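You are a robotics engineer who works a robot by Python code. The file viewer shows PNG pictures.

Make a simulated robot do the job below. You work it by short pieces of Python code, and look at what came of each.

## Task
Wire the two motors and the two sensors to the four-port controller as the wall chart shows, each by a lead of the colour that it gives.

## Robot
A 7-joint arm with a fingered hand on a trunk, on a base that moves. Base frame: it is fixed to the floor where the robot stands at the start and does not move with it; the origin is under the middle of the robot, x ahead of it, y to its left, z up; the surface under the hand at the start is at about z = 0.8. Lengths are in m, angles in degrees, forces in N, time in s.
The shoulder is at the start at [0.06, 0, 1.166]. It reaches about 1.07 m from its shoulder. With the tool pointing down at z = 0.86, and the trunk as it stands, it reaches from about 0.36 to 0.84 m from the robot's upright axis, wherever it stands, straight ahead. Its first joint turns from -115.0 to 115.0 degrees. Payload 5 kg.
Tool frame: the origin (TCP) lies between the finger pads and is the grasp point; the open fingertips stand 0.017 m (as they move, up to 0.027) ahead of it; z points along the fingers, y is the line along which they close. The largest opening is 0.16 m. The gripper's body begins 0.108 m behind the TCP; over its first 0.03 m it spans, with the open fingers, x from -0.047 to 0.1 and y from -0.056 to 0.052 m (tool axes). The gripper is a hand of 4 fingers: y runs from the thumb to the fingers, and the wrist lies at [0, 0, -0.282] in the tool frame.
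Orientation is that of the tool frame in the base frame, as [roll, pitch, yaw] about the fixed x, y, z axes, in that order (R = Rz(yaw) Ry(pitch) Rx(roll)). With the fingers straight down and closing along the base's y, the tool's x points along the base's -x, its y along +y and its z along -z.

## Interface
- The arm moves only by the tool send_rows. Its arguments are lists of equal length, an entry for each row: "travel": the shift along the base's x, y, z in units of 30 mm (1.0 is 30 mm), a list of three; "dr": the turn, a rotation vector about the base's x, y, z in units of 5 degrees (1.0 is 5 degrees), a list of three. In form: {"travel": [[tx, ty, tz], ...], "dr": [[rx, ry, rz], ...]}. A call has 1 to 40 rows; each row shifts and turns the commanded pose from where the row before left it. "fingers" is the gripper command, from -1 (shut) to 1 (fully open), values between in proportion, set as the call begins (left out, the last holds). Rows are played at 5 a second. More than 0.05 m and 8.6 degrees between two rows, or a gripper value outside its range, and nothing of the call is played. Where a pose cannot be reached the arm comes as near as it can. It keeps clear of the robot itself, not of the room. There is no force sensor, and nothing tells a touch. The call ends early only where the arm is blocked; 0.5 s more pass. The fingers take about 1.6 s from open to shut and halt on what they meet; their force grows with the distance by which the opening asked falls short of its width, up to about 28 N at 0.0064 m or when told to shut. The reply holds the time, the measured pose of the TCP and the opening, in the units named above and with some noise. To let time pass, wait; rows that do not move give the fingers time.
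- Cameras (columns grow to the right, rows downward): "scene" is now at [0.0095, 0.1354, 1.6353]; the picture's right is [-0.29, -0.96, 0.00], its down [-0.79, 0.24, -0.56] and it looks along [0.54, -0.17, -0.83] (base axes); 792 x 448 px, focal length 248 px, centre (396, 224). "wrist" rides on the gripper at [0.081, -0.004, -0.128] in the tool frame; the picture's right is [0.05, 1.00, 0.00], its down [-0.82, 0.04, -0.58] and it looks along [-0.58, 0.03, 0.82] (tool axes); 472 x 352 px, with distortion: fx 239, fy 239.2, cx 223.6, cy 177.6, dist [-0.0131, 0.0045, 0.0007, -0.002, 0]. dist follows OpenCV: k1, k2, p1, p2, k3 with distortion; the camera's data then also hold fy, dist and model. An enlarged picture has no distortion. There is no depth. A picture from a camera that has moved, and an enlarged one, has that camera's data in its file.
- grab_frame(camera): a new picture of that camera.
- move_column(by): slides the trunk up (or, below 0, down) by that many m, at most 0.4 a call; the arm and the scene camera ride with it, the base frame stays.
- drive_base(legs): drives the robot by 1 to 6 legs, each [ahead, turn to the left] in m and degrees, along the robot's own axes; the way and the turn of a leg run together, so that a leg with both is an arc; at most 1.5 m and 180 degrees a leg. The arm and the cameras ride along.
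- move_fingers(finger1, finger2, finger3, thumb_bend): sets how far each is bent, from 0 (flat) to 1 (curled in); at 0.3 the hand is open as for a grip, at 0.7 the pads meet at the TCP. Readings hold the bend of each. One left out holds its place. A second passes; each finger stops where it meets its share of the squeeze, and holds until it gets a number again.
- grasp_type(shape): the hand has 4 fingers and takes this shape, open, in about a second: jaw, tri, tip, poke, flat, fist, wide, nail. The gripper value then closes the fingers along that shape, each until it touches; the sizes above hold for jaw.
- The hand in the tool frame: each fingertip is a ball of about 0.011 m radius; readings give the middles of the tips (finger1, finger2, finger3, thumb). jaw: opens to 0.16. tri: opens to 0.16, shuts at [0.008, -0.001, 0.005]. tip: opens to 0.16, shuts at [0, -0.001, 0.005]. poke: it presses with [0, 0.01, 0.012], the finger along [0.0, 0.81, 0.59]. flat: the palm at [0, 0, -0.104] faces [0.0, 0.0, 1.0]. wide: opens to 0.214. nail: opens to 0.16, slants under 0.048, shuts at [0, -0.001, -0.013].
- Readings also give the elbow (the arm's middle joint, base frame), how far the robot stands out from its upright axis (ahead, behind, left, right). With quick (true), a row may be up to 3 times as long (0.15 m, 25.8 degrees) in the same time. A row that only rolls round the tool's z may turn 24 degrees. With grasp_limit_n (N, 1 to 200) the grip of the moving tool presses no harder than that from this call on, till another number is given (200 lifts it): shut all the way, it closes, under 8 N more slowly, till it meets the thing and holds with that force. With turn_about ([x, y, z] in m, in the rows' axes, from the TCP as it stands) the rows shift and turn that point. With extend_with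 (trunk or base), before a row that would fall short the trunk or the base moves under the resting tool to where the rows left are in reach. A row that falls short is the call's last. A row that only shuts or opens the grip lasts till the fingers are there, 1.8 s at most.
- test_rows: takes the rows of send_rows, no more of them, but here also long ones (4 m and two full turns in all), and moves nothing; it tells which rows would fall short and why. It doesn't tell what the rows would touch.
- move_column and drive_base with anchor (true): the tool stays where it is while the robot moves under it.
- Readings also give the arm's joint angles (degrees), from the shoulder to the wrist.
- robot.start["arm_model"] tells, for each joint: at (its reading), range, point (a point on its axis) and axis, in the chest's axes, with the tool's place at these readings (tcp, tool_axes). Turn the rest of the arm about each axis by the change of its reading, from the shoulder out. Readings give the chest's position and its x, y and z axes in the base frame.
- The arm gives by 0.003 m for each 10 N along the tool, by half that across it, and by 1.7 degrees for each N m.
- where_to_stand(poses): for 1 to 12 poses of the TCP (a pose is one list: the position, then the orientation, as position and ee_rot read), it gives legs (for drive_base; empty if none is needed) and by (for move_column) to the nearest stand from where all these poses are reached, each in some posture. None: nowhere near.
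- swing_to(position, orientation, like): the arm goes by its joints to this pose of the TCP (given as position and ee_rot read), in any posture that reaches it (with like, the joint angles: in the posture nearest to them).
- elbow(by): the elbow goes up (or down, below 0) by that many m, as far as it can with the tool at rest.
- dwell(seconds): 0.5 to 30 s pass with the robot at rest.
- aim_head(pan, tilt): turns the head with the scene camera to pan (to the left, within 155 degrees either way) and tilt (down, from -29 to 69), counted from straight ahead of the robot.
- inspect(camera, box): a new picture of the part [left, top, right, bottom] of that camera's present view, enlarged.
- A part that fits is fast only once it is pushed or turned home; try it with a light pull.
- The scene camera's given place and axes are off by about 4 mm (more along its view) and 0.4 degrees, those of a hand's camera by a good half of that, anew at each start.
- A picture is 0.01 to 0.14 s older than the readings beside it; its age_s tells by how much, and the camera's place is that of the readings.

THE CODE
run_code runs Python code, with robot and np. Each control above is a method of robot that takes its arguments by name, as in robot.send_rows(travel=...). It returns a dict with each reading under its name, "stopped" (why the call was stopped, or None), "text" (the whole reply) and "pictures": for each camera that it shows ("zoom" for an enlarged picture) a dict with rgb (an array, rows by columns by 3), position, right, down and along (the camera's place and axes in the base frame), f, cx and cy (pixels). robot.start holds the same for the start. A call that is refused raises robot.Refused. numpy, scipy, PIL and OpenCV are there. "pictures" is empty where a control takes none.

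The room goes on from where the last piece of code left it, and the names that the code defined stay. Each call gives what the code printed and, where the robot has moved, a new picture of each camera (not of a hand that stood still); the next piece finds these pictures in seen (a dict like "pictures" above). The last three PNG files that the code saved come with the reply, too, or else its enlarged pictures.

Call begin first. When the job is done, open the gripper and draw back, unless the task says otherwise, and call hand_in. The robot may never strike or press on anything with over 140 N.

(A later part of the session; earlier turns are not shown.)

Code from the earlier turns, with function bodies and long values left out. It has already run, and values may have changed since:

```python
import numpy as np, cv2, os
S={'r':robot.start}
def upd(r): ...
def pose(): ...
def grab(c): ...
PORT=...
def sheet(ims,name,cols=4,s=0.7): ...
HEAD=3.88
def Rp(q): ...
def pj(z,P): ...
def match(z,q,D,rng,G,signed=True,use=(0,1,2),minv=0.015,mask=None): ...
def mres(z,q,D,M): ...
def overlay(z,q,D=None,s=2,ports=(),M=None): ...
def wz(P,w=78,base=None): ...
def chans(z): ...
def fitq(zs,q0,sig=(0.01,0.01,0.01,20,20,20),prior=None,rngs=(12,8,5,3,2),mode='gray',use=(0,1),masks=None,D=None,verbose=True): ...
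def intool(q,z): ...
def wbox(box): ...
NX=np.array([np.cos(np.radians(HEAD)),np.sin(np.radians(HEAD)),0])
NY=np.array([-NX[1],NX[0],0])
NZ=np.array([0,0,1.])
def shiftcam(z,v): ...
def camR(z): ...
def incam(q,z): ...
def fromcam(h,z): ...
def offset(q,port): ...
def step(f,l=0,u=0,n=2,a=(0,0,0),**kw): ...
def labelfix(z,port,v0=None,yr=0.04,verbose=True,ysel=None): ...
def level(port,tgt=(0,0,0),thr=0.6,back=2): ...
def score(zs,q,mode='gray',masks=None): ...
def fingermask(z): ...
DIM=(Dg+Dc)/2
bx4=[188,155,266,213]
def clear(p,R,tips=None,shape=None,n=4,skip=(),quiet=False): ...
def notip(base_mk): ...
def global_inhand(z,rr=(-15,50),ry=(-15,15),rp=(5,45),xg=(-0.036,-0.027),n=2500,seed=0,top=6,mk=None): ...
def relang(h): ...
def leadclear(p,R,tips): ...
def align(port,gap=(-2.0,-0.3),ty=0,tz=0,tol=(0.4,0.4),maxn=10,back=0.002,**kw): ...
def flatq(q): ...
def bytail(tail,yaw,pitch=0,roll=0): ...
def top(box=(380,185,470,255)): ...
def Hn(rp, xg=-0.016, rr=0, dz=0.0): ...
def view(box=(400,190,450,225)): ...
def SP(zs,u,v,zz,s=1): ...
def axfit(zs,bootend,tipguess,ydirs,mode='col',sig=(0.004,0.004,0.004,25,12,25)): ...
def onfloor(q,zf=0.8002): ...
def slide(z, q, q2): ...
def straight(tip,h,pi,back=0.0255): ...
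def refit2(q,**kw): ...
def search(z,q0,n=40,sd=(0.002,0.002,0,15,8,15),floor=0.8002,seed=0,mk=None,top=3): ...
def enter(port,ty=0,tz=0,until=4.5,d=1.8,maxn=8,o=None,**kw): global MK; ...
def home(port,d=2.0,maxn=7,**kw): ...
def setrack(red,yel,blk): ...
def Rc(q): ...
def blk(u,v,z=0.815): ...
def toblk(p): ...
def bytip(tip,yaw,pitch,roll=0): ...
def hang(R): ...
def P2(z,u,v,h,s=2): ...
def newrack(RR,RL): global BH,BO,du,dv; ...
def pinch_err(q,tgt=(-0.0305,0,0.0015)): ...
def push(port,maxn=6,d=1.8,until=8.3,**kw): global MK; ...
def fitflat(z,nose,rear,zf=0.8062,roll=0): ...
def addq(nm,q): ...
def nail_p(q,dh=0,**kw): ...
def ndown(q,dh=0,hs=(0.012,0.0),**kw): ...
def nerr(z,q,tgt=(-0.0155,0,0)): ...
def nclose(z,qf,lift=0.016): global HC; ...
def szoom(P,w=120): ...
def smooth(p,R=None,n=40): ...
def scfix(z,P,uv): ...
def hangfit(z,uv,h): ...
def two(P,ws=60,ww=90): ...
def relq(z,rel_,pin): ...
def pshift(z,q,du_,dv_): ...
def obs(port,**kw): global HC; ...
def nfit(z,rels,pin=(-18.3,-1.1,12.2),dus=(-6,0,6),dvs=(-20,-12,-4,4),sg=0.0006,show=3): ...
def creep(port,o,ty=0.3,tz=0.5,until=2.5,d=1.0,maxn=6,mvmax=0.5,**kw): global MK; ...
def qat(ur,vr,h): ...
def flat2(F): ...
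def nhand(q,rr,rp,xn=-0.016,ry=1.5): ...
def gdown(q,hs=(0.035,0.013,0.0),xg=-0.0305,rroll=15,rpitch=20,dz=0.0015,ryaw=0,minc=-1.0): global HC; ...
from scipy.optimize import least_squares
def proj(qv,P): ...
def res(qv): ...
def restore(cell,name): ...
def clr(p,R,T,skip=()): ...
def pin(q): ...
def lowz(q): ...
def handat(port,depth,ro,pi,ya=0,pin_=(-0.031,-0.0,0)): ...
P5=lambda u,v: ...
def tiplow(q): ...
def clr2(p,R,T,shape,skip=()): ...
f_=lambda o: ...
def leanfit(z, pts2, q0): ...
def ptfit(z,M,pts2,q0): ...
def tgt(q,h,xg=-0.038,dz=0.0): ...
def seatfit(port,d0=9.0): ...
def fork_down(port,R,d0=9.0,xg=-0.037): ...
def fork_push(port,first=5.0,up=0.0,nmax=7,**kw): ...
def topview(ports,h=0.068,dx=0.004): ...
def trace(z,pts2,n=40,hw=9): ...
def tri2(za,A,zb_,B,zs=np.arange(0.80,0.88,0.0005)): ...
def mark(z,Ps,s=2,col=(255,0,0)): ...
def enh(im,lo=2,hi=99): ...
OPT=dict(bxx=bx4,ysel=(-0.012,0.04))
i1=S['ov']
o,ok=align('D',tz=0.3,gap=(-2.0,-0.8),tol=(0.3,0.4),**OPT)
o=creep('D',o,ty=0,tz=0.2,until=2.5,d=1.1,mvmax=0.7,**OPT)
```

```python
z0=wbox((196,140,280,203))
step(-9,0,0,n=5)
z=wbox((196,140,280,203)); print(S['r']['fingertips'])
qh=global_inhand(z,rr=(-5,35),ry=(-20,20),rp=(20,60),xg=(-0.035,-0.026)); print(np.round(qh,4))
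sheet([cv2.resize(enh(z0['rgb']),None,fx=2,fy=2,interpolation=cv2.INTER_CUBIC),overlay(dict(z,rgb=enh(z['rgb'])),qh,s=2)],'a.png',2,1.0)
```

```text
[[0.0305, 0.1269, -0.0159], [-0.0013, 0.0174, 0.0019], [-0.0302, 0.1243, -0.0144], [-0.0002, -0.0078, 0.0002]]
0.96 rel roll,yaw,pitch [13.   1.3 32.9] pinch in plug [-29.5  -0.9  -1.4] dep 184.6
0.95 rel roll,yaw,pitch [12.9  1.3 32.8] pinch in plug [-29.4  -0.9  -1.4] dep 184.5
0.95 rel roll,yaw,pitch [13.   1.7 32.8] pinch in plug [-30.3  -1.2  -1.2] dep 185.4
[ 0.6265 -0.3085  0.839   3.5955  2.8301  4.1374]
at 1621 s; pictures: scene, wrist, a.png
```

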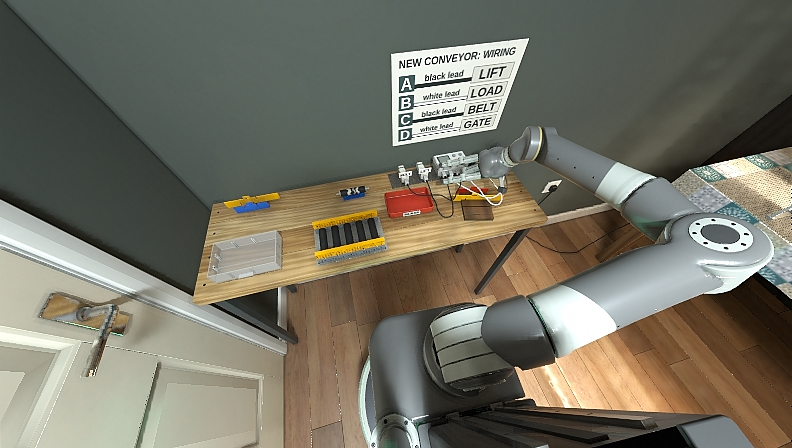

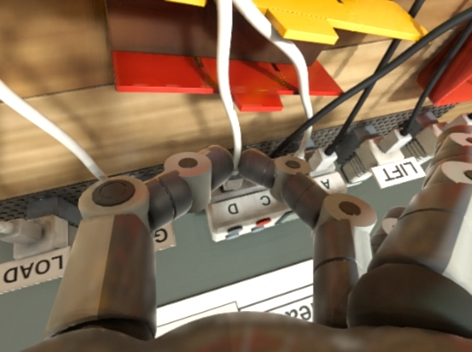

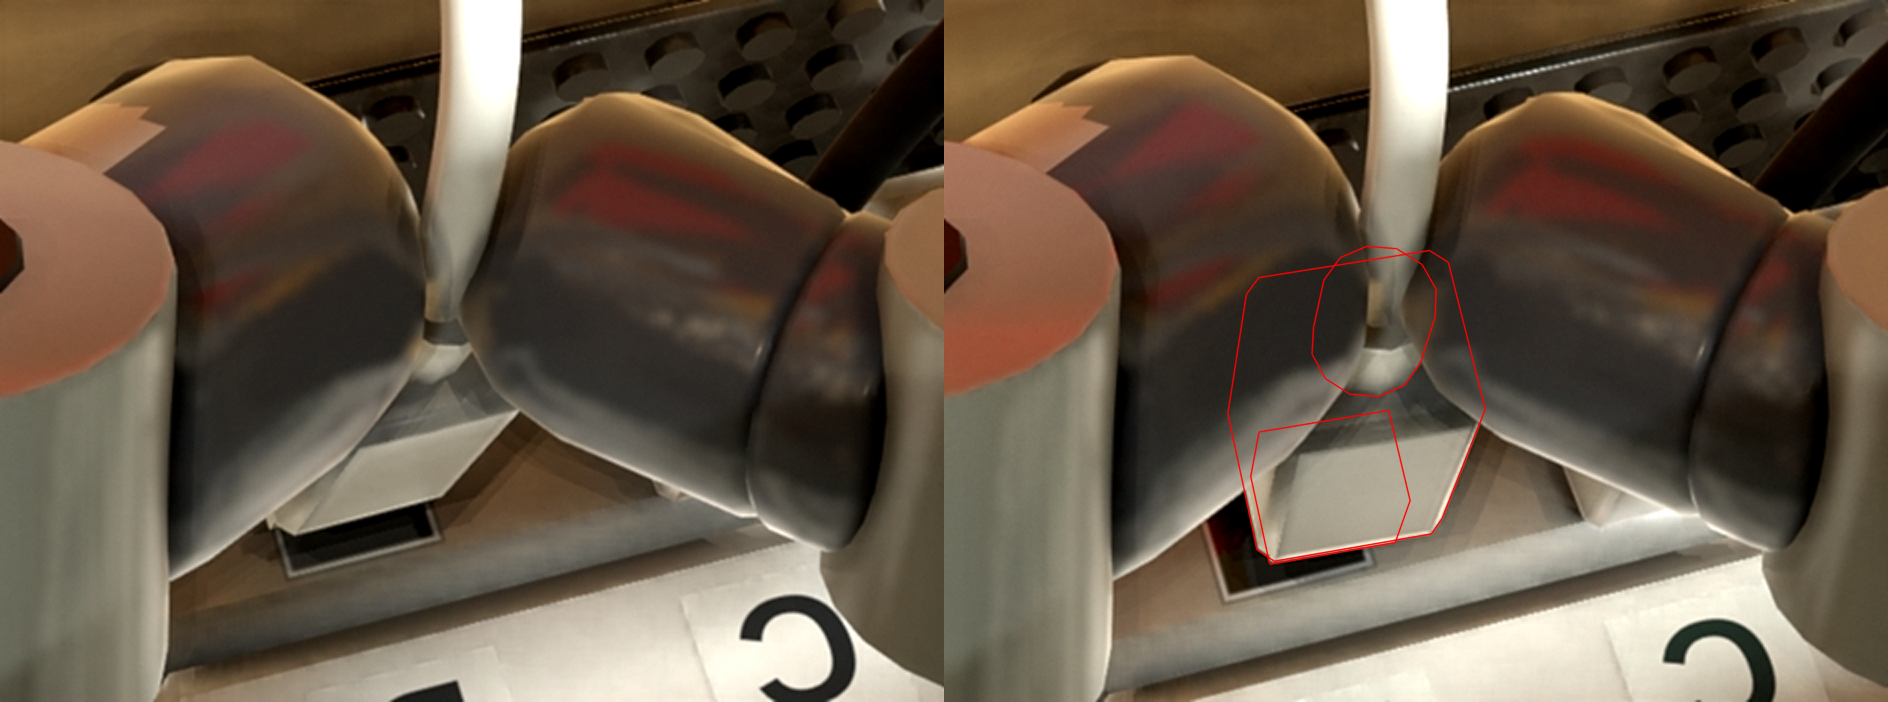

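```python
print(DIM)
FIXDEP=0.1864; MK=fingermask
HC=incam(qh,z); HC=(HC[0]*FIXDEP/np.linalg.norm(HC[0]),HC[1])
def swing(q,dy,dp,dr=0,piv=-0.028):
    c=q[:3]+Rp(q)[:,0]*piv; qq=q.copy(); qq[3:]+=[dy,dp,dr]; qq[:3]=c-Rp(qq)[:,0]*piv; return qq
def retrack(bxx=None,grid=((0,0),(0,3),(0,-3),(3,0),(-3,0),(-3,3),(3,3),(-3,-3),(3,-3),(0,6),(-4,7),(4,7))):
    global HC
    z=wbox(bxx or bx4); q0=fromcam(HC,z); mk=MK(z); out=[]
    for dy,dp in grid:
        qq=fitq(z,swing(q0,dy,dp),(0.0004,0.001,0.0004,2,1,2),rngs=(8,4,2,2),mode='col',masks=[mk],verbose=False); out.append((score([z],qq,'col',[mk]),qq))
    s,qq=max(out,key=lambda t:t[0]); h=incam(qq,z)
    tip=lambda h_:h_[0]+h_[1][:,0]*0.009
    d=camR(z)@(tip(h)-tip(HC)); d=np.array([d@NX,d@NY,d@NZ])*1000
    print('retrack score %.2f (same %.2f) shift'%(s,out[0][0]),np.round(d,2))
    if s>out[0][0]+0.05: HC=(h[0]*FIXDEP/np.linalg.norm(h[0]),h[1]); return d
    return np.zeros(3)
o=obs('D',**OPT); o=obs('D',**OPT); level('D',tgt=(0,-0.5,0),back=1); retrack(); o=obs('D',**OPT); o=obs('D',**OPT); pin(S['q'])
clear(*pose())
sheet([S['ov'],cv2.resize(enh(S['z']['rgb']),None,fx=2,fy=2,interpolation=cv2.INTER_CUBIC)],'a.png',2,1.0)
```

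```text
[0.0221 0.013  0.0121 0.0091 0.0093 0.0069 0.007  0.0035 0.001  0.0001
 0.0012]
tip [-4.04  1.93  0.87] rigid [-3.91  2.03  0.82] ypr [-0.8  3.   3.6] moved 0.02 dep 186.3 fix [-0.2 -1.  -0.9] ncc 0.96
tip [-4.03  1.9   0.87] rigid [-3.92  1.96  0.82] ypr [-0.8  3.   3.3] moved 0.03 dep 186.3 fix [-0.3 -1.  -0.9] ncc 0.96
retrack score 0.83 (same 0.69) shift [ 0.3   0.12 -0.99]
tip [-6.02  2.83  0.1 ] rigid [-6.05  2.69  0.06] ypr [ 0.7  2.9 -0.7] moved 0.07 dep 186.4 fix [ 0.7 -0.5  0.5] ncc 0.99
tip [-6.    3.02  0.15] rigid [-6.07  2.82  0.12] ypr [ 1.8  2.6 -0.5] moved 0.02 dep 186.5 fix [ 0.7 -0.5  0.5] ncc 0.99
pinch in plug [-32.3  -0.6  -0.8] rel [14.6  0.8 36.1]
[(4.4, 'bootC', 'f2_0'), (15.1, 'plugC', 'f2_0'), (19.5, 'table', 'thumbnail'), (24.8, 'bootB', 'f2_0')]
at 1625 s; pictures: scene, wrist, a.png
```

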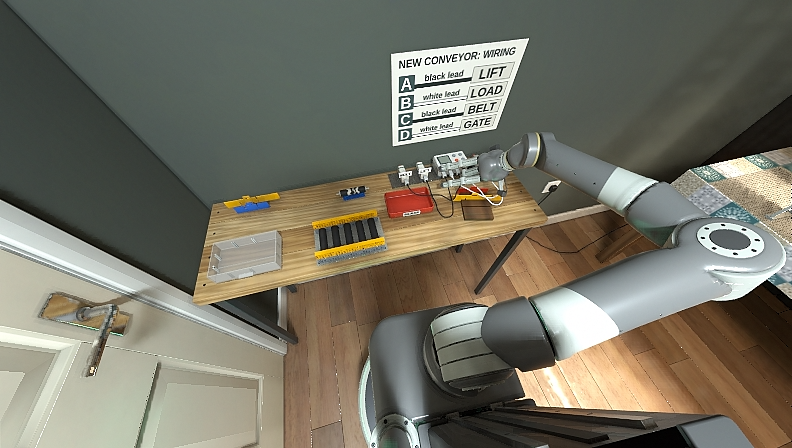

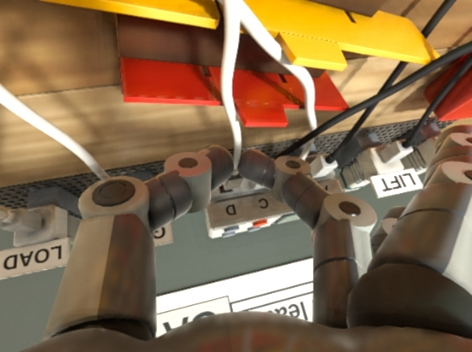

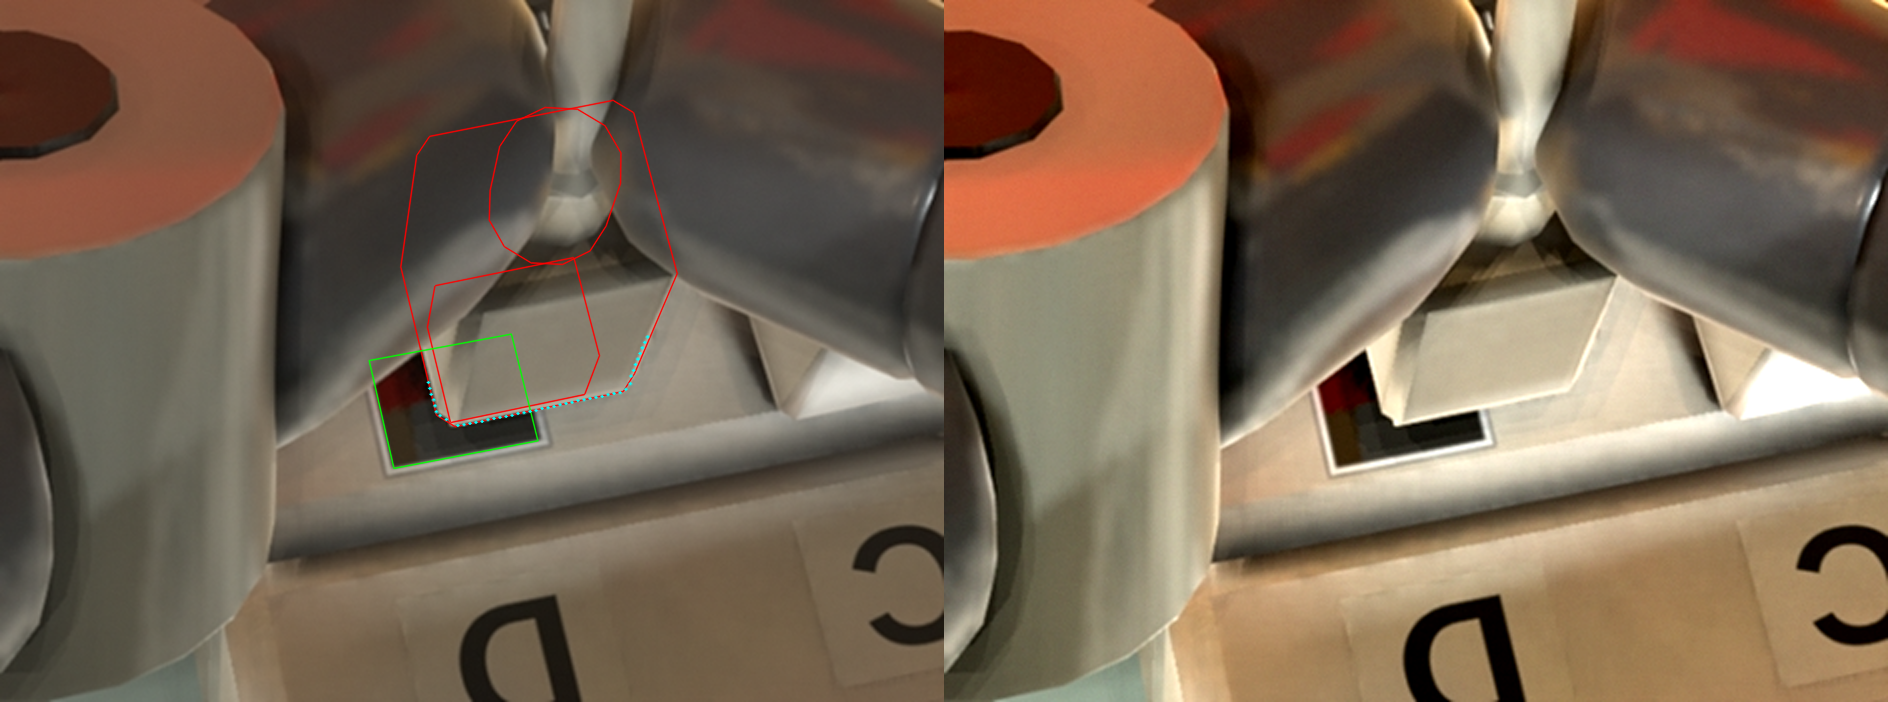

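```python
z=wbox((206,160,258,199))
E=enh(z['rgb']); 
def wire(z,q,s=2):
    im=cv2.resize(enh(z['rgb']),None,fx=s,fy=s,interpolation=cv2.INTER_CUBIC); f=lambda u:np.round(((u+0.5)*s-0.5)*16).astype(np.int32)
    th=np.linspace(0,2*np.pi,25)
    Ls=[np.c_[np.full(25,x),0.0035*np.cos(th),0.0035*np.sin(th)] for x in (-0.0221,-0.0291)]
    Ls+=[np.array([[-0.0211,-0.0055,0.00605],[-0.0211,0.0055,0.00605],[-0.001,0.0055,0.00605],[-0.001,-0.0055,0.00605],[-0.0211,-0.0055,0.00605]])]
    Ls+=[np.array([[0.0091,-0.00465,0.00345],[0.0091,0.00465,0.00345],[0.0091,0.00465,-0.00345],[0.0091,-0.00465,-0.00345],[0.0091,-0.00465,0.00345]])]
    for L,c in zip(Ls,[(0,0,255),(0,0,255),(255,0,0),(255,0,255)]): cv2.polylines(im,[f(pj(z,L@Rp(q).T+q[:3]))],False,c,1,cv2.LINE_AA,4)
    return im
q=fromcam(HC,z)
sheet([cv2.resize(E,None,fx=2,fy=2,interpolation=cv2.INTER_CUBIC),wire(z,q)],'a.png',2,1.0)
```

```text
at 1625 s; pictures: a.png
```

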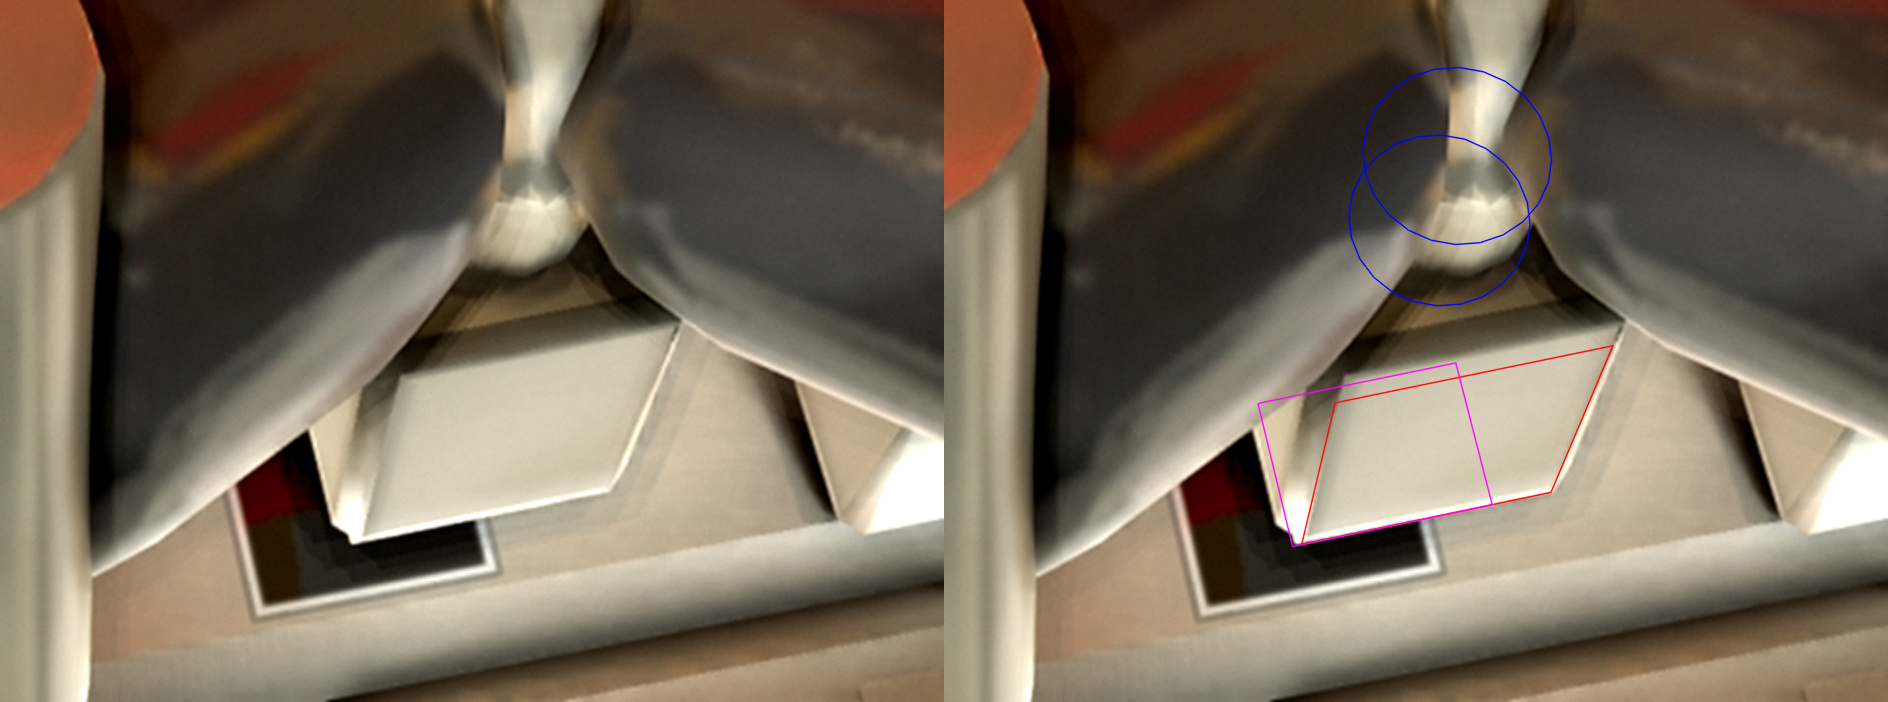

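```python
TF=np.array([[-0.0209,-0.00527,0.00605],[-0.0209,0.00527,0.00605],[-0.0012,-0.00527,0.00605],[-0.0012,0.00527,0.00605]])
U=(np.array([(402,378),(677,322),(366,536),(609,486)])+0.5)/2-0.5
def ffit(dep):
    f=lambda v:np.r_[(pj(z,TF@Rp(v).T+v[:3])-U).ravel(),(np.linalg.norm(v[:3]-z['position'])-dep)*(1e4 if dep else 0)]
    s=least_squares(f,q,x_scale=[1e-3]*3+[1]*3); return s.x,np.round(s.fun,1)
for dep in (0,0.185,0.1864,0.188):
    qq,rr=ffit(dep); print(np.round(qq,4),rr,np.linalg.norm(qq[:3]-z['position'])); pin(qq)
qq,_=ffit(0.1864)
sheet([wire(z,qq),overlay(z,qq,s=2)],'a.png',2,1.0)
```

```text
[ 0.6204 -0.3093  0.8375  4.9326  1.0413 -0.6431] [ 0.5 -0.2 -0.5  0.2 -0.6  0.2  0.6 -0.2  0. ] 0.18152421793310872
pinch in plug [-26.9  -1.   -0.6] rel [14.7  1.1 34.4]
[ 0.6236 -0.3085  0.8365  4.7922  0.6812 -0.6125] [ 1.8 -0.5 -2.1  0.6  0.7 -0.1 -0.4  0.1 -0.2] 0.18497864190123964
pinch in plug [-30.2  -1.7   0.5] rel [14.7  1.2 34.1]
[ 0.6249 -0.3081  0.8361  4.7359  0.536  -0.5996] [ 2.3 -0.7 -2.7  0.8  1.2 -0.3 -0.8  0.2 -0.3] 0.18637074821324995
pinch in plug [-31.5  -1.9   0.9] rel [14.7  1.2 33.9]
[ 0.6263 -0.3077  0.8356  4.6719  0.37   -0.5845] [ 2.9 -0.8 -3.4  1.   1.8 -0.4 -1.3  0.3 -0.4] 0.18796218960042038
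pinch in plug [-33.   -2.2   1.5] rel [14.7  1.2 33.7]
at 1625 s; pictures: a.png
```

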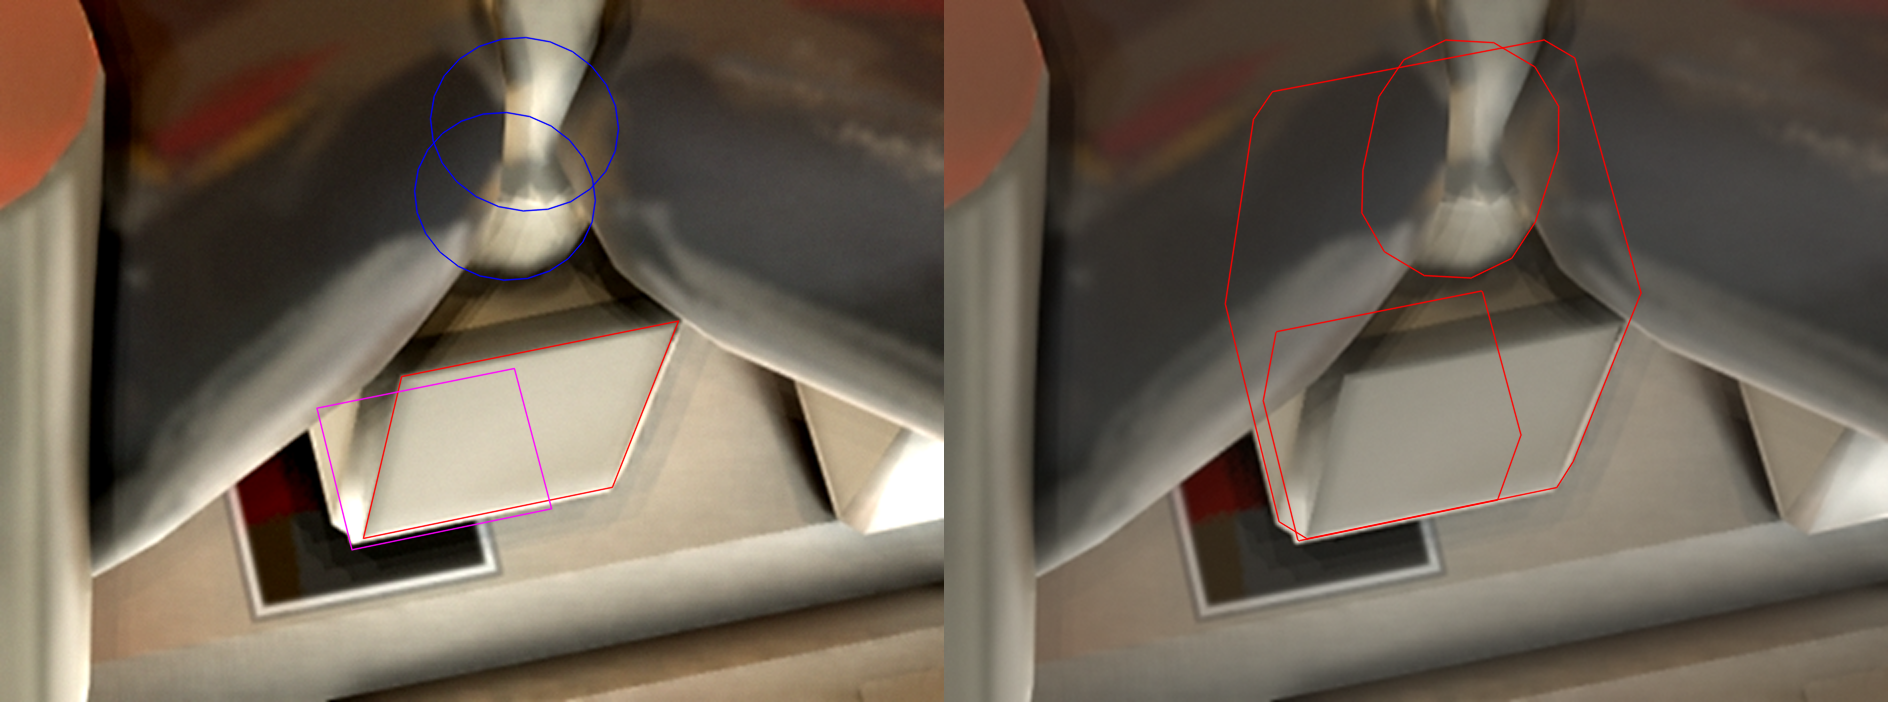

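```python
HC=incam(qq,z); PIV=HC[0]-HC[1][:,0]*0.028
def fitp(z,q0,rngs=(6,3,2,2),mk=None):
    G=chans(z); c=z['position']+camR(z)@PIV; mk=mk or MK(z)
    mkq=lambda v:np.r_[c+Rp(np.r_[0,0,0,v])[:,0]*0.028,v]; v=q0[3:].copy()
    for rng in rngs:
        M=match(z,mkq(v),DIM,rng,G,signed=False,use=(0,1),mask=mk)
        def f(v_):
            r=mres(z,mkq(v_),DIM,M); c_=max(0.5,rng/4); return np.r_[np.sign(r)*c_*np.sqrt(np.log1p((r/c_)**2)),(v_-q0[3:])/[3,3,2]]
        v=least_squares(f,v).x
    return mkq(v),M
def obs2(port,bxx=None,ysel=None,lw=110,wide=False):
    global HC
    z=wbox(bxx); q0=fromcam(HC,z); mk=MK(z); q,M=fitp(z,q0,mk=mk); s=score([z],q,'col',[mk])
    if wide or s<0.6:
        for dy,dp in ((0,2.5),(0,-2.5),(2.5,0),(-2.5,0),(-3,3),(3,3),(-3,-3),(3,-3),(0,5.5),(-4,6),(4,6),(0,-5.5)):
            q2,M2=fitp(z,swing(q0,dy,dp),(8,4,2,2),mk); s2=score([z],q2,'col',[mk])
            if s2>s+0.08: q,M,s=q2,M2,s2
    hc=incam(q,z); d=camR(z)@((hc[1]-HC[1])[:,0]*0.037); S['mv']=np.array([d@NY,d@NZ])*1000
    base=grab('wrist'); yc=0 if ysel is None else np.mean(ysel); zl=wz(PORT[port]+NZ*0.018+NY*yc,lw,base); v,ncc=labelfix(zl,port,verbose=False,ysel=ysel)
    z2=shiftcam(z,v); q2=fromcam(hc,z2); off=offset(q2,port)*1000; HC=hc
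    print('tip',np.round(off,2),'ypr',np.round(q2[3:]-[HEAD,0,0],1),'swing',np.round(S['mv'],2),'score',round(s,2),'ncc',round(ncc,2))
    S['z']=z2; S['q']=q2; S['ncc']=ncc; S['sc']=s; S['ov']=overlay(dict(z2,rgb=enh(z2['rgb'])),q2,ports=[port],M=M); return off
OPT=dict(bxx=[200,158,270,210],ysel=(-0.012,0.04))
o=obs2('D',**OPT); ims=[S['ov']]
for k in range(5):
    e=np.array([-2.8,0,0.25])-o
    if abs(e[0])<0.7 and abs(e[1])<0.35 and abs(e[2])<0.35: break
    step(*(e*[0.7,0.7,0.7]),n=2); o=obs2('D',**OPT)
ims.append(S['ov']); sheet(ims,'a.png',2,1.0)
```

```text
tip [-6.15  2.63  0.32] ypr [ 0.2  0.7 -1.4] swing [-0.45 -0.11] score 0.69 ncc 0.99
tip [-3.73  0.57  0.45] ypr [-0.3  0.1 -1.8] swing [-0.25  0.31] score 0.78 ncc 0.98
tip [-2.64  0.44  0.37] ypr [ 0.1 -0.3  0.2] swing [0.23 0.29] score 0.88 ncc 0.98
tip [-2.62  0.3   0.1 ] ypr [ 0.2 -0.2  0.6] swing [ 0.03 -0.07] score 0.88 ncc 0.98
at 1627 s; pictures: scene, wrist, a.png
```

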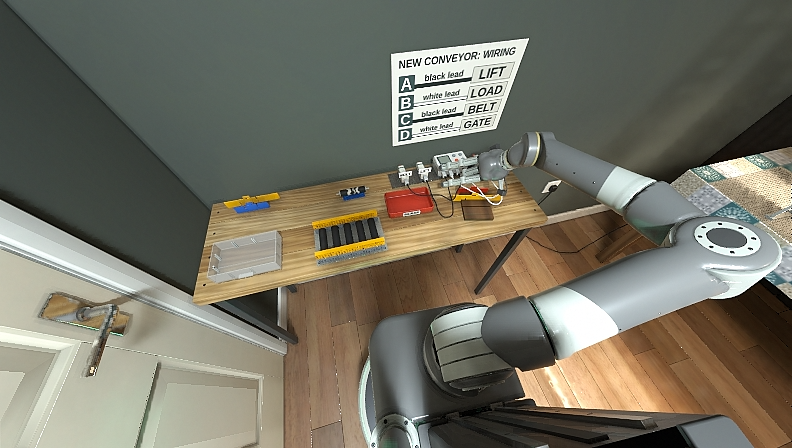

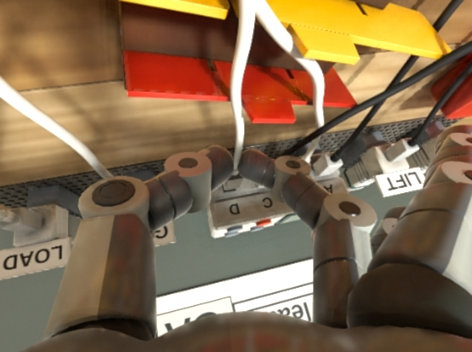

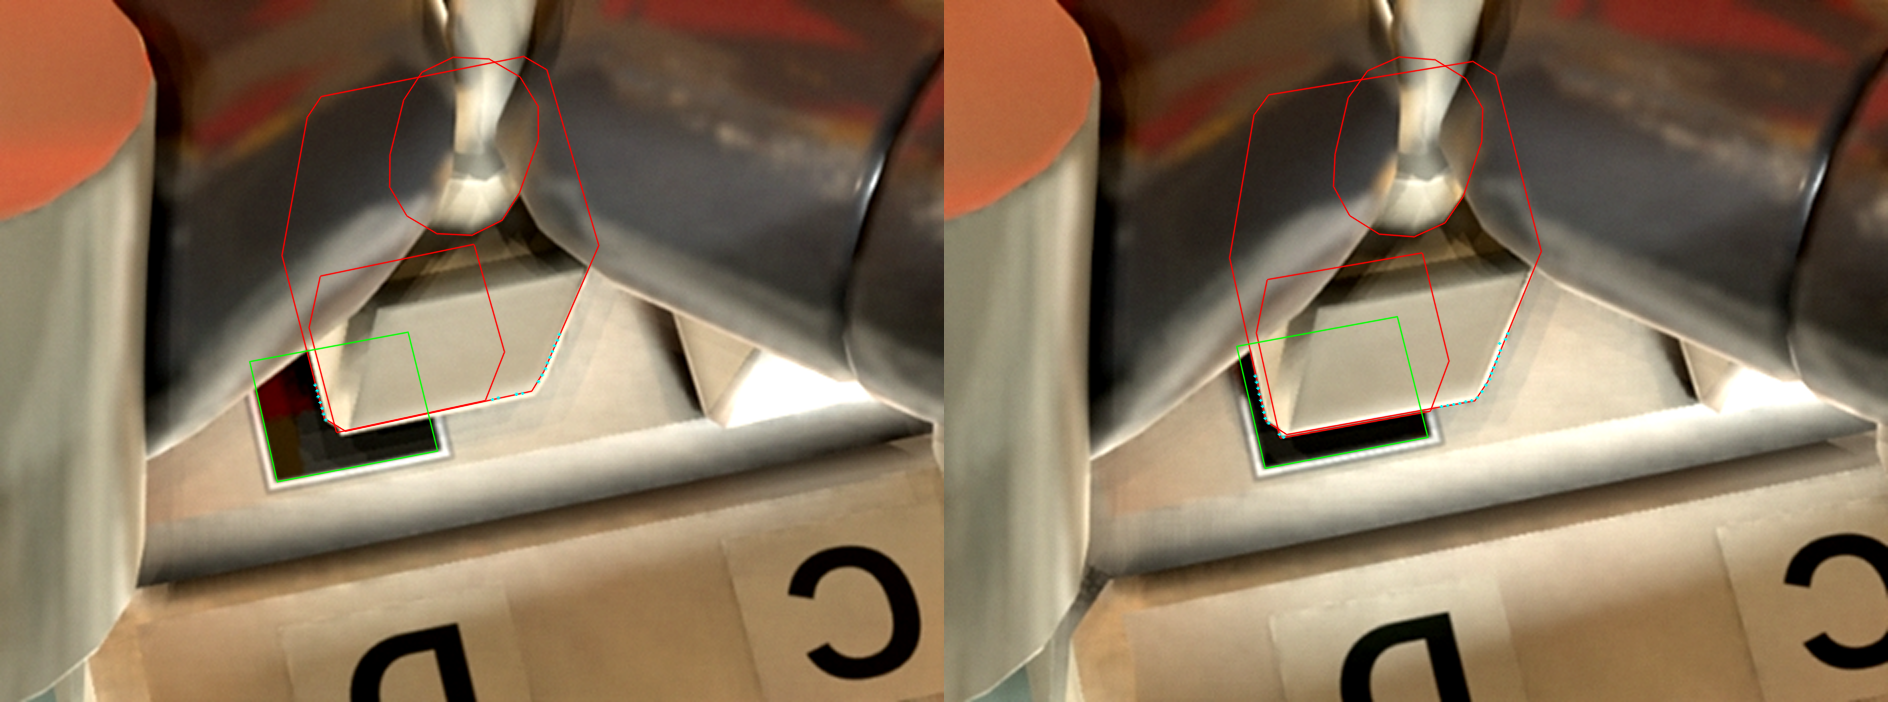

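```python
def creep2(o,ty=0.0,tz=0.4,until=2.0,d=0.8,maxn=10,port='D'):
    ims=[]
    for i in range(maxn):
        ey,ez=ty-o[1],tz-o[2]; ok=abs(ey)<0.4 and abs(ez)<0.45
        f=d if (ok or o[0]<-2.0 or o[0]>0.8) else (0.0 if o[0]<-0.9 else -0.3)
        step(f,ey*0.6,ez*0.6,n=1); o=obs2(port,**OPT); ims.append(S['ov'][200:560,180:660])
        if o[0]>until or np.abs(S['mv']).max()>0.7 or S['sc']<0.45: break
    sheet(ims[-8:],'a.png',4,1.0); return o
o=creep2(o); print(S['r']['fingertips'])
```

```text
tip [-2.63  0.3   0.15] ypr [ 0.2 -0.2  0.6] swing [0.01 0.  ] score 0.88 ncc 0.98
tip [-1.64  0.01 -0.13] ypr [ 0.1 -0.2  0.5] swing [-0.02 -0.01] score 0.93 ncc 0.98
tip [-1.65 -0.06 -0.02] ypr [ 0.1 -0.3  0.6] swing [0.01 0.02] score 0.94 ncc 0.98
tip [-0.09 -0.61  0.46] ypr [ 0.2 -0.4  0.9] swing [-0.01  0.09] score 0.93 ncc 0.97
tip [-1.35 -0.64  1.55] ypr [ 0.  -0.5  1.6] swing [-0.01  0.01] score 0.95 ncc 0.97
tip [-0.71  0.37  0.2 ] ypr [ 0.  -0.3  0.9] swing [ 0.   -0.09] score 0.9 ncc 0.97
tip [ 0.1  -0.04  0.03] ypr [-0.   0.1  6.7] swing [-0.04 -0.22] score 0.93 ncc 0.97
tip [ 0.02 -0.07  0.06] ypr [0.1 1.3 6.4] swing [ 0.03 -0.81] score 0.9 ncc 0.97
[[0.0305, 0.1269, -0.0159], [-0.0013, 0.0174, 0.0019], [-0.0302, 0.1243, -0.0144], [-0.0002, -0.0078, 0.0002]]
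at 1632 s; pictures: scene, wrist, a.png
```

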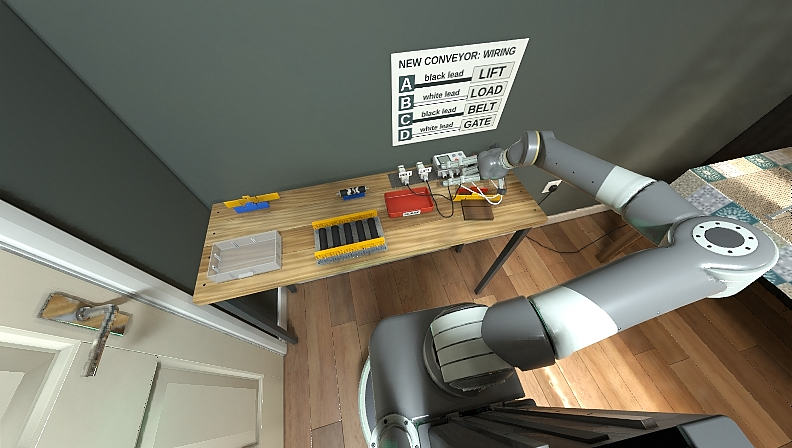

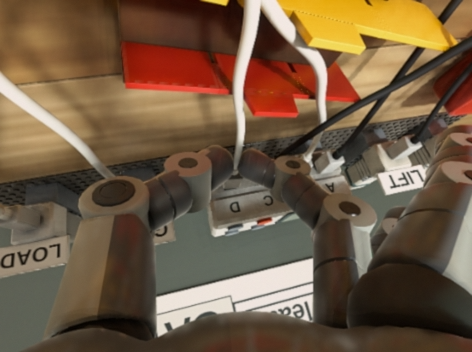

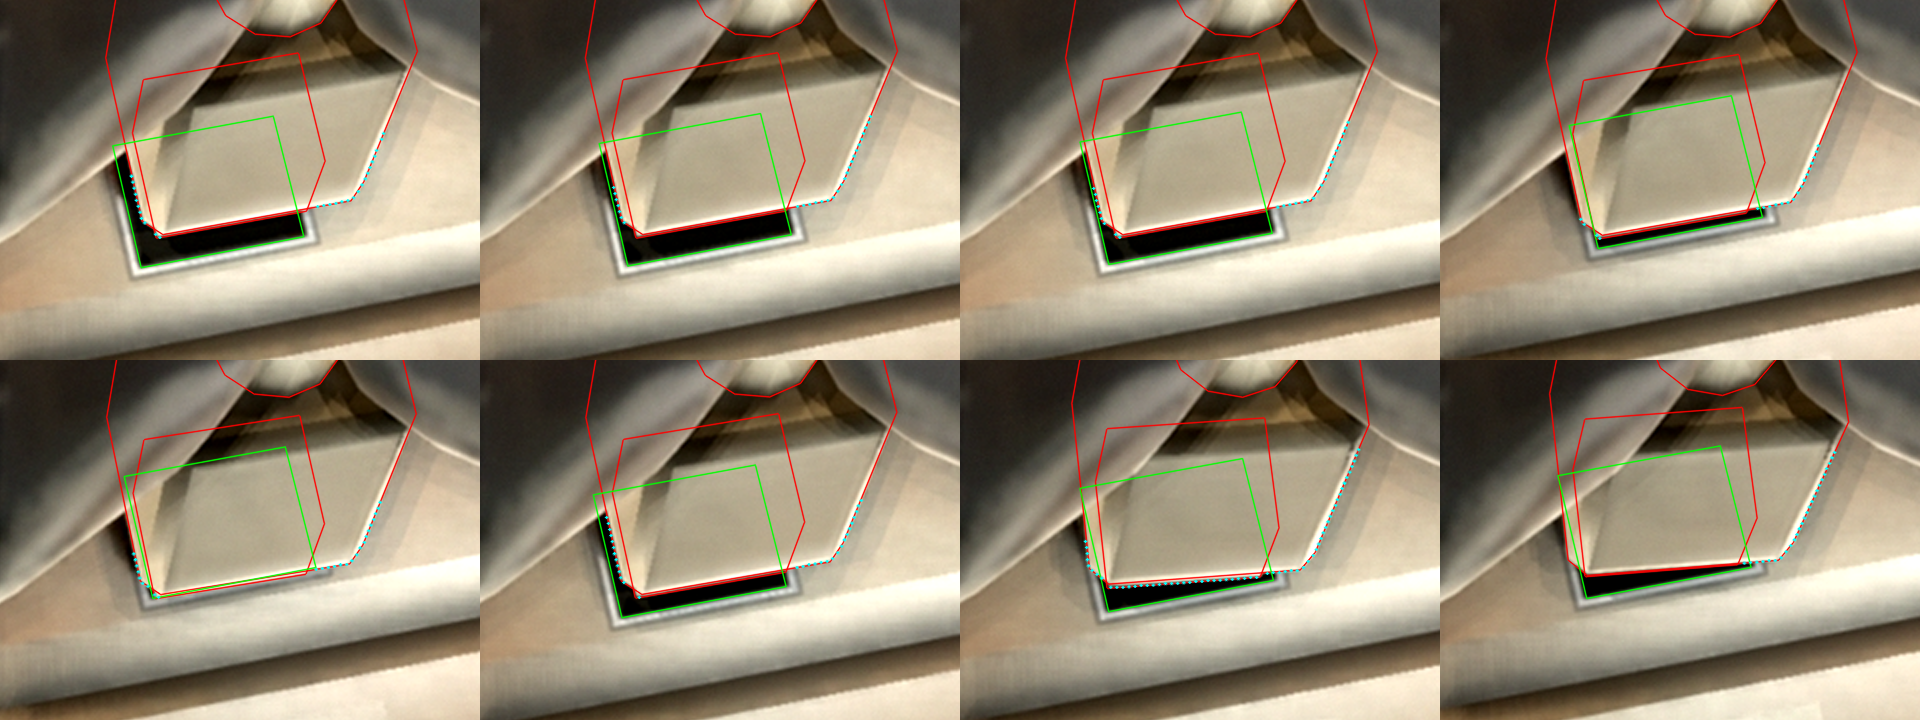

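```python
step(-2.5,0,0,n=2); o=obs2('D',**OPT); i1=S['ov']
q=S['q']; tip=q[:3]+Rp(q)[:,0]*0.009-S['z']['tcp']; a=-NX*6.0
upd(robot.send_rows(travel=[[0,0,0]]*5,dr=[(a/4/5).tolist()]*4+[[0,0,0]],turn_about=tip.tolist()))
o=obs2('D',wide=True,**OPT); o=obs2('D',**OPT); print(relang(intool(S['q'],S['z']))); clear(*pose()); p,R=pose(); clear(p+NX*(9-o[0])/1000,R)
sheet([i1,S['ov']],'a.png',2,1.0)
```

```text
tip [-1.24 -0.4   0.26] ypr [-0.6  0.6  6.6] swing [-0.42  0.53] score 0.6 ncc 0.98
tip [-1.58  1.1  -0.38] ypr [ 0.5 -0.2 -1.2] swing [0.62 0.26] score 0.96 ncc 0.99
tip [-1.56  0.99 -0.27] ypr [ 0.3 -0.2 -2.9] swing [-0.07 -0.01] score 0.96 ncc 0.99
[10.5  1.6 33.3]
[(-0.3, 'bootC', 'f2_0'), (9.9, 'plugC', 'f2_0'), (19.0, 'bootB', 'f2_0'), (20.0, 'table', 'thumbnail')]
[(-2.5, 'bootC', 'f2_0'), (0.4, 'plugC', 'f2_0'), (13.3, 'ctrl', 'f3_0'), (15.6, 'bootB', 'f2_drum1')]
at 1635 s; pictures: scene, wrist, a.png
```

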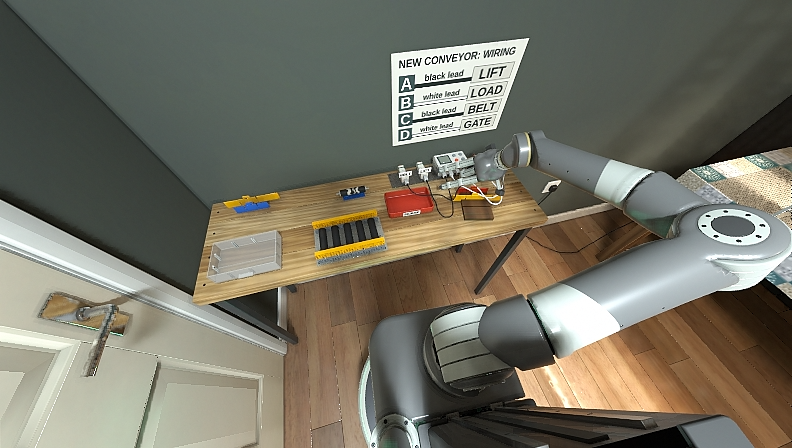

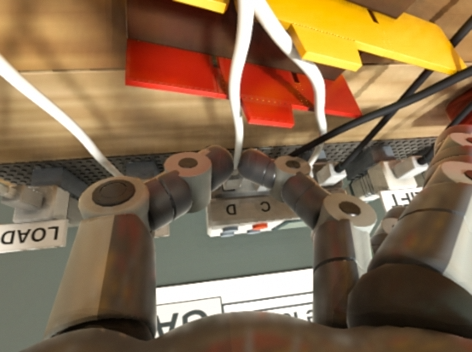

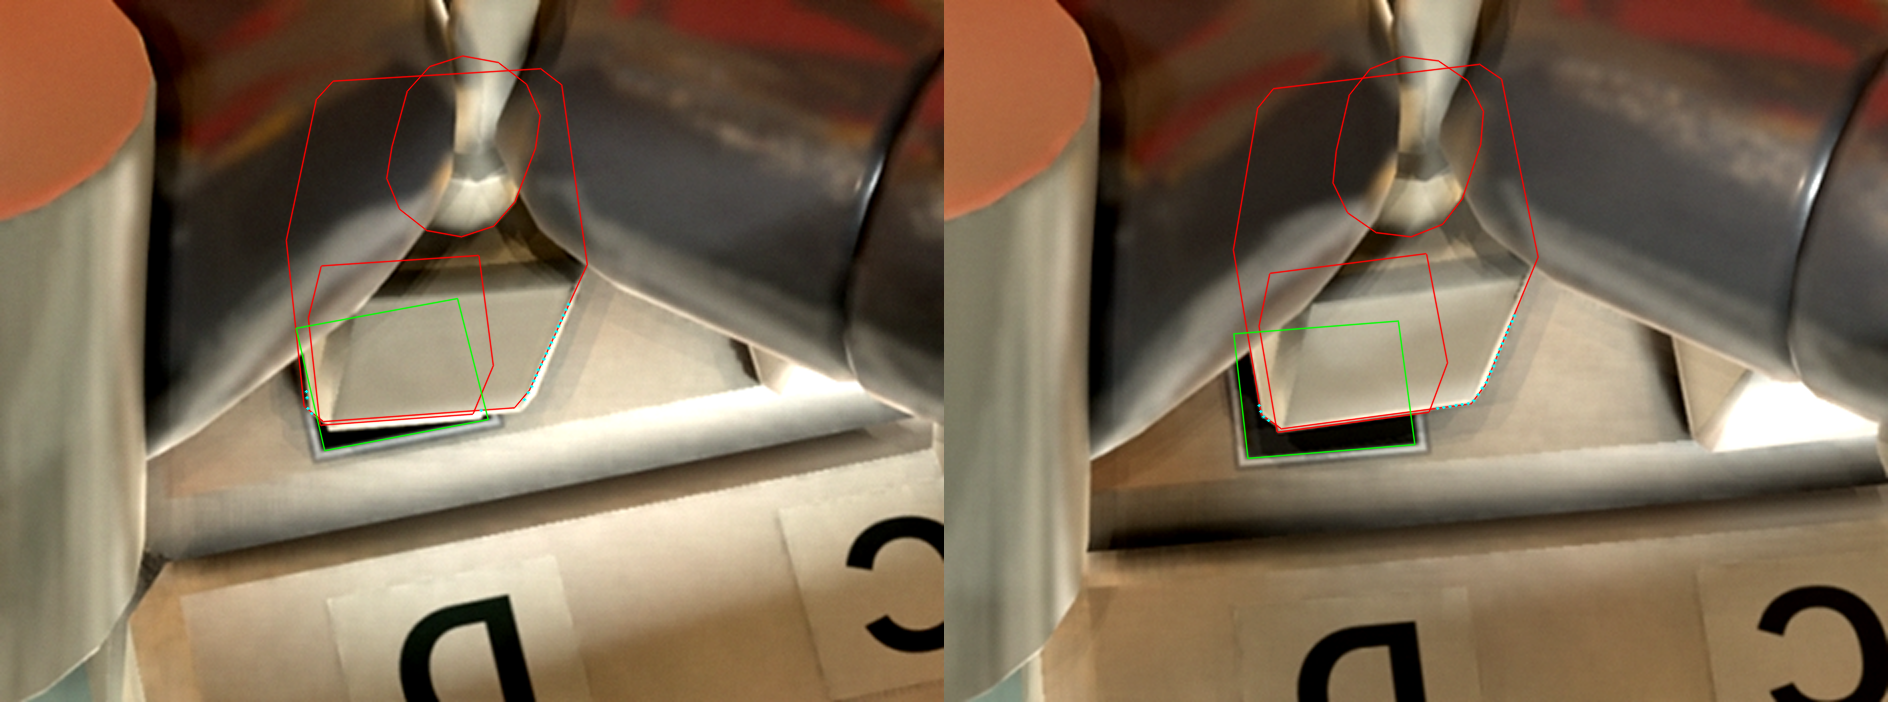

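```python
o=creep2(o,ty=0.0,tz=0.55,until=2.0,d=0.9,maxn=10); print(S['r']['fingertips'])
```

```text
tip [-1.8  -0.24 -0.25] ypr [ 0.1 -0.3  0.7] swing [-0.15  0.08] score 0.97 ncc 0.99
tip [-1.84 -0.28  0.73] ypr [ 0.1 -0.5 -1. ] swing [0.04 0.09] score 0.98 ncc 0.99
tip [-0.21 -0.49  0.58] ypr [ 0.  -0.4 -0.9] swing [ 0.01 -0.02] score 0.97 ncc 0.98
tip [-0.27 -0.31  0.59] ypr [ 0.1 -0.4 -0.7] swing [-0.   -0.02] score 0.96 ncc 0.98
tip [ 0.66 -0.31  0.27] ypr [-0.6  0.8  0.1] swing [-0.53 -0.75] score 0.87 ncc 0.98
[[0.0305, 0.1269, -0.0159], [-0.0013, 0.0174, 0.0019], [-0.0302, 0.1243, -0.0144], [-0.0002, -0.0078, 0.0002]]
at 1641 s; pictures: scene, wrist, a.png
```

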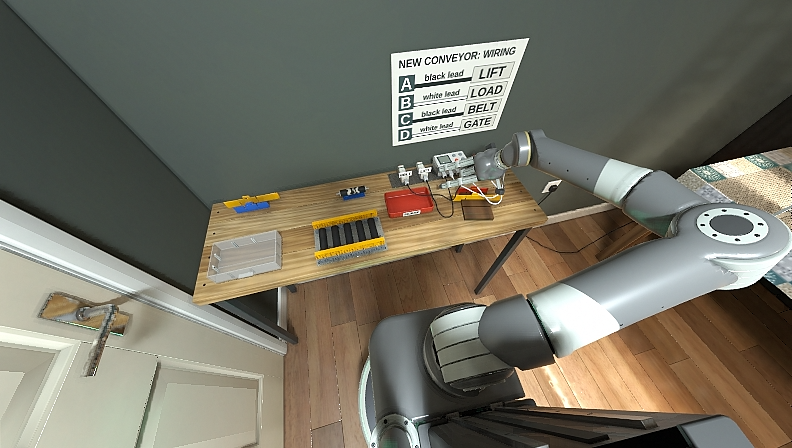

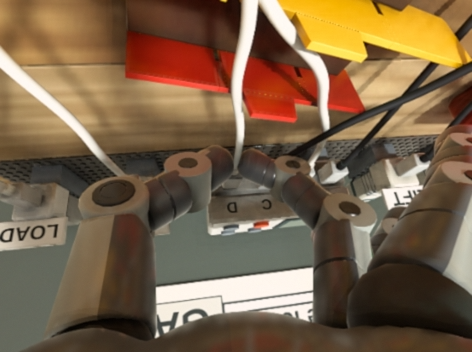

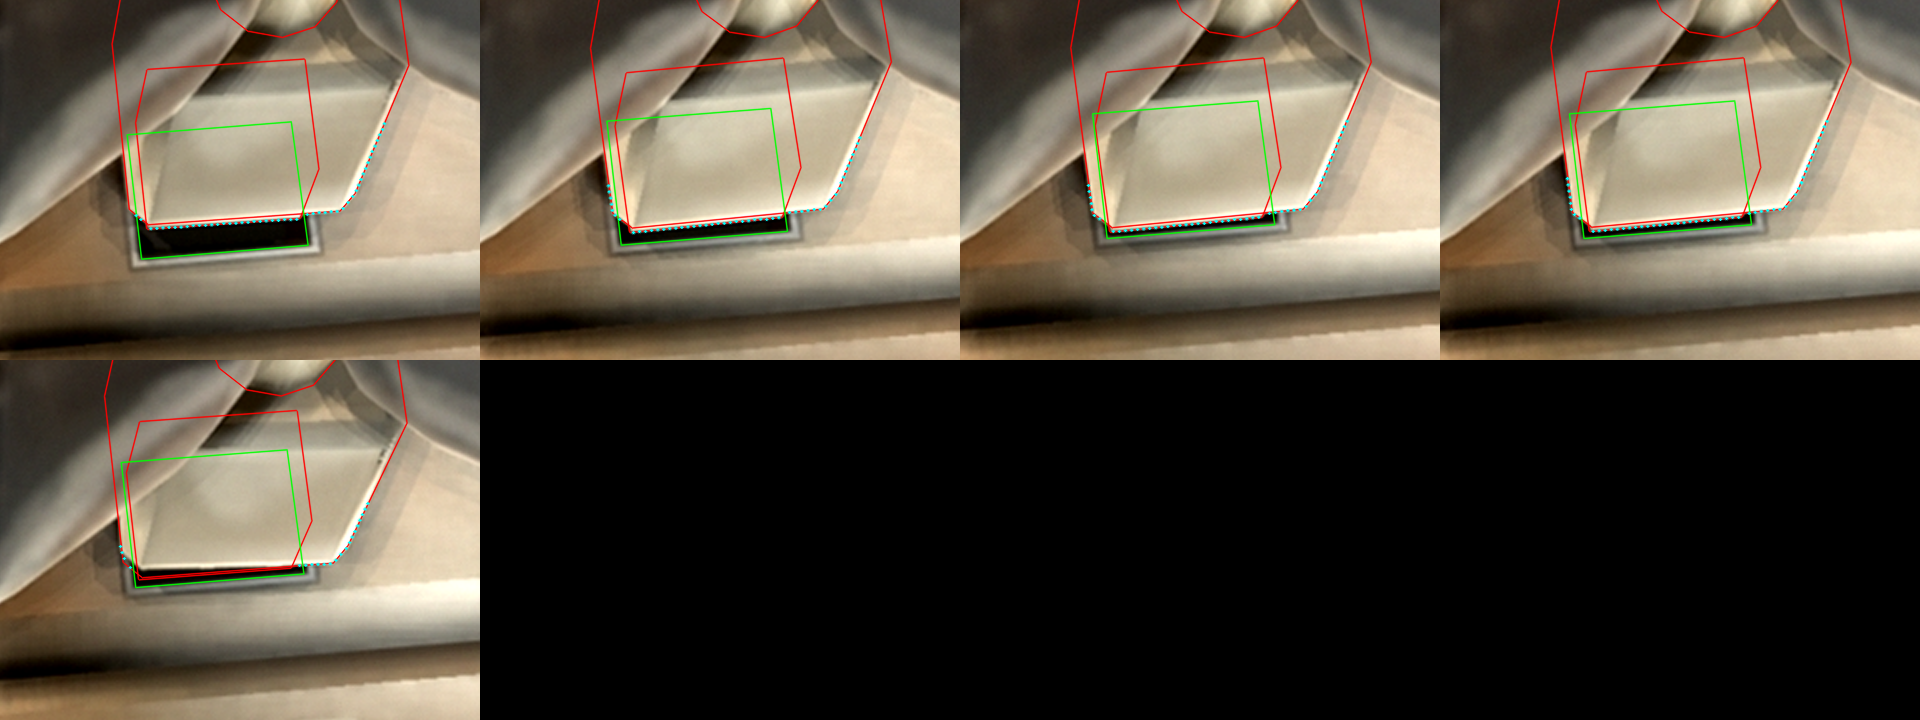

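```python
MK=notip(fingermask)
def big(): 
    z=wbox((206,165,258,204)); return cv2.resize(enh(z['rgb']),None,fx=1.3,fy=1.3,interpolation=cv2.INTER_CUBIC)
MK=fingermask
o=obs2('D',wide=True,**OPT); o=obs2('D',**OPT); ims=[big()]; ov=[S['ov'][100:556,130:744]]
step(0,1.2,0,n=1); o=obs2('D',wide=True,**OPT); ims.append(big()); ov.append(S['ov'][100:556,130:744])
sheet(ims+ov,'a.png',2,1.0); print(S['r']['fingertips'])
```

```text
tip [ 0.68 -0.03 -0.03] ypr [-0.1  1.2  2.7] swing [ 0.28 -0.29] score 0.93 ncc 0.98
tip [ 0.68  0.03 -0.09] ypr [-0.1  1.3  3.5] swing [ 0.05 -0.06] score 0.98 ncc 0.98
tip [ 0.67  0.   -0.09] ypr [-1.5  1.1  3.4] swing [-0.88  0.16] score 0.97 ncc 0.98
[[0.0305, 0.1269, -0.0159], [-0.0013, 0.0174, 0.0019], [-0.0302, 0.1243, -0.0144], [-0.0002, -0.0078, 0.0002]]
at 1641 s; pictures: scene, wrist, a.png
```

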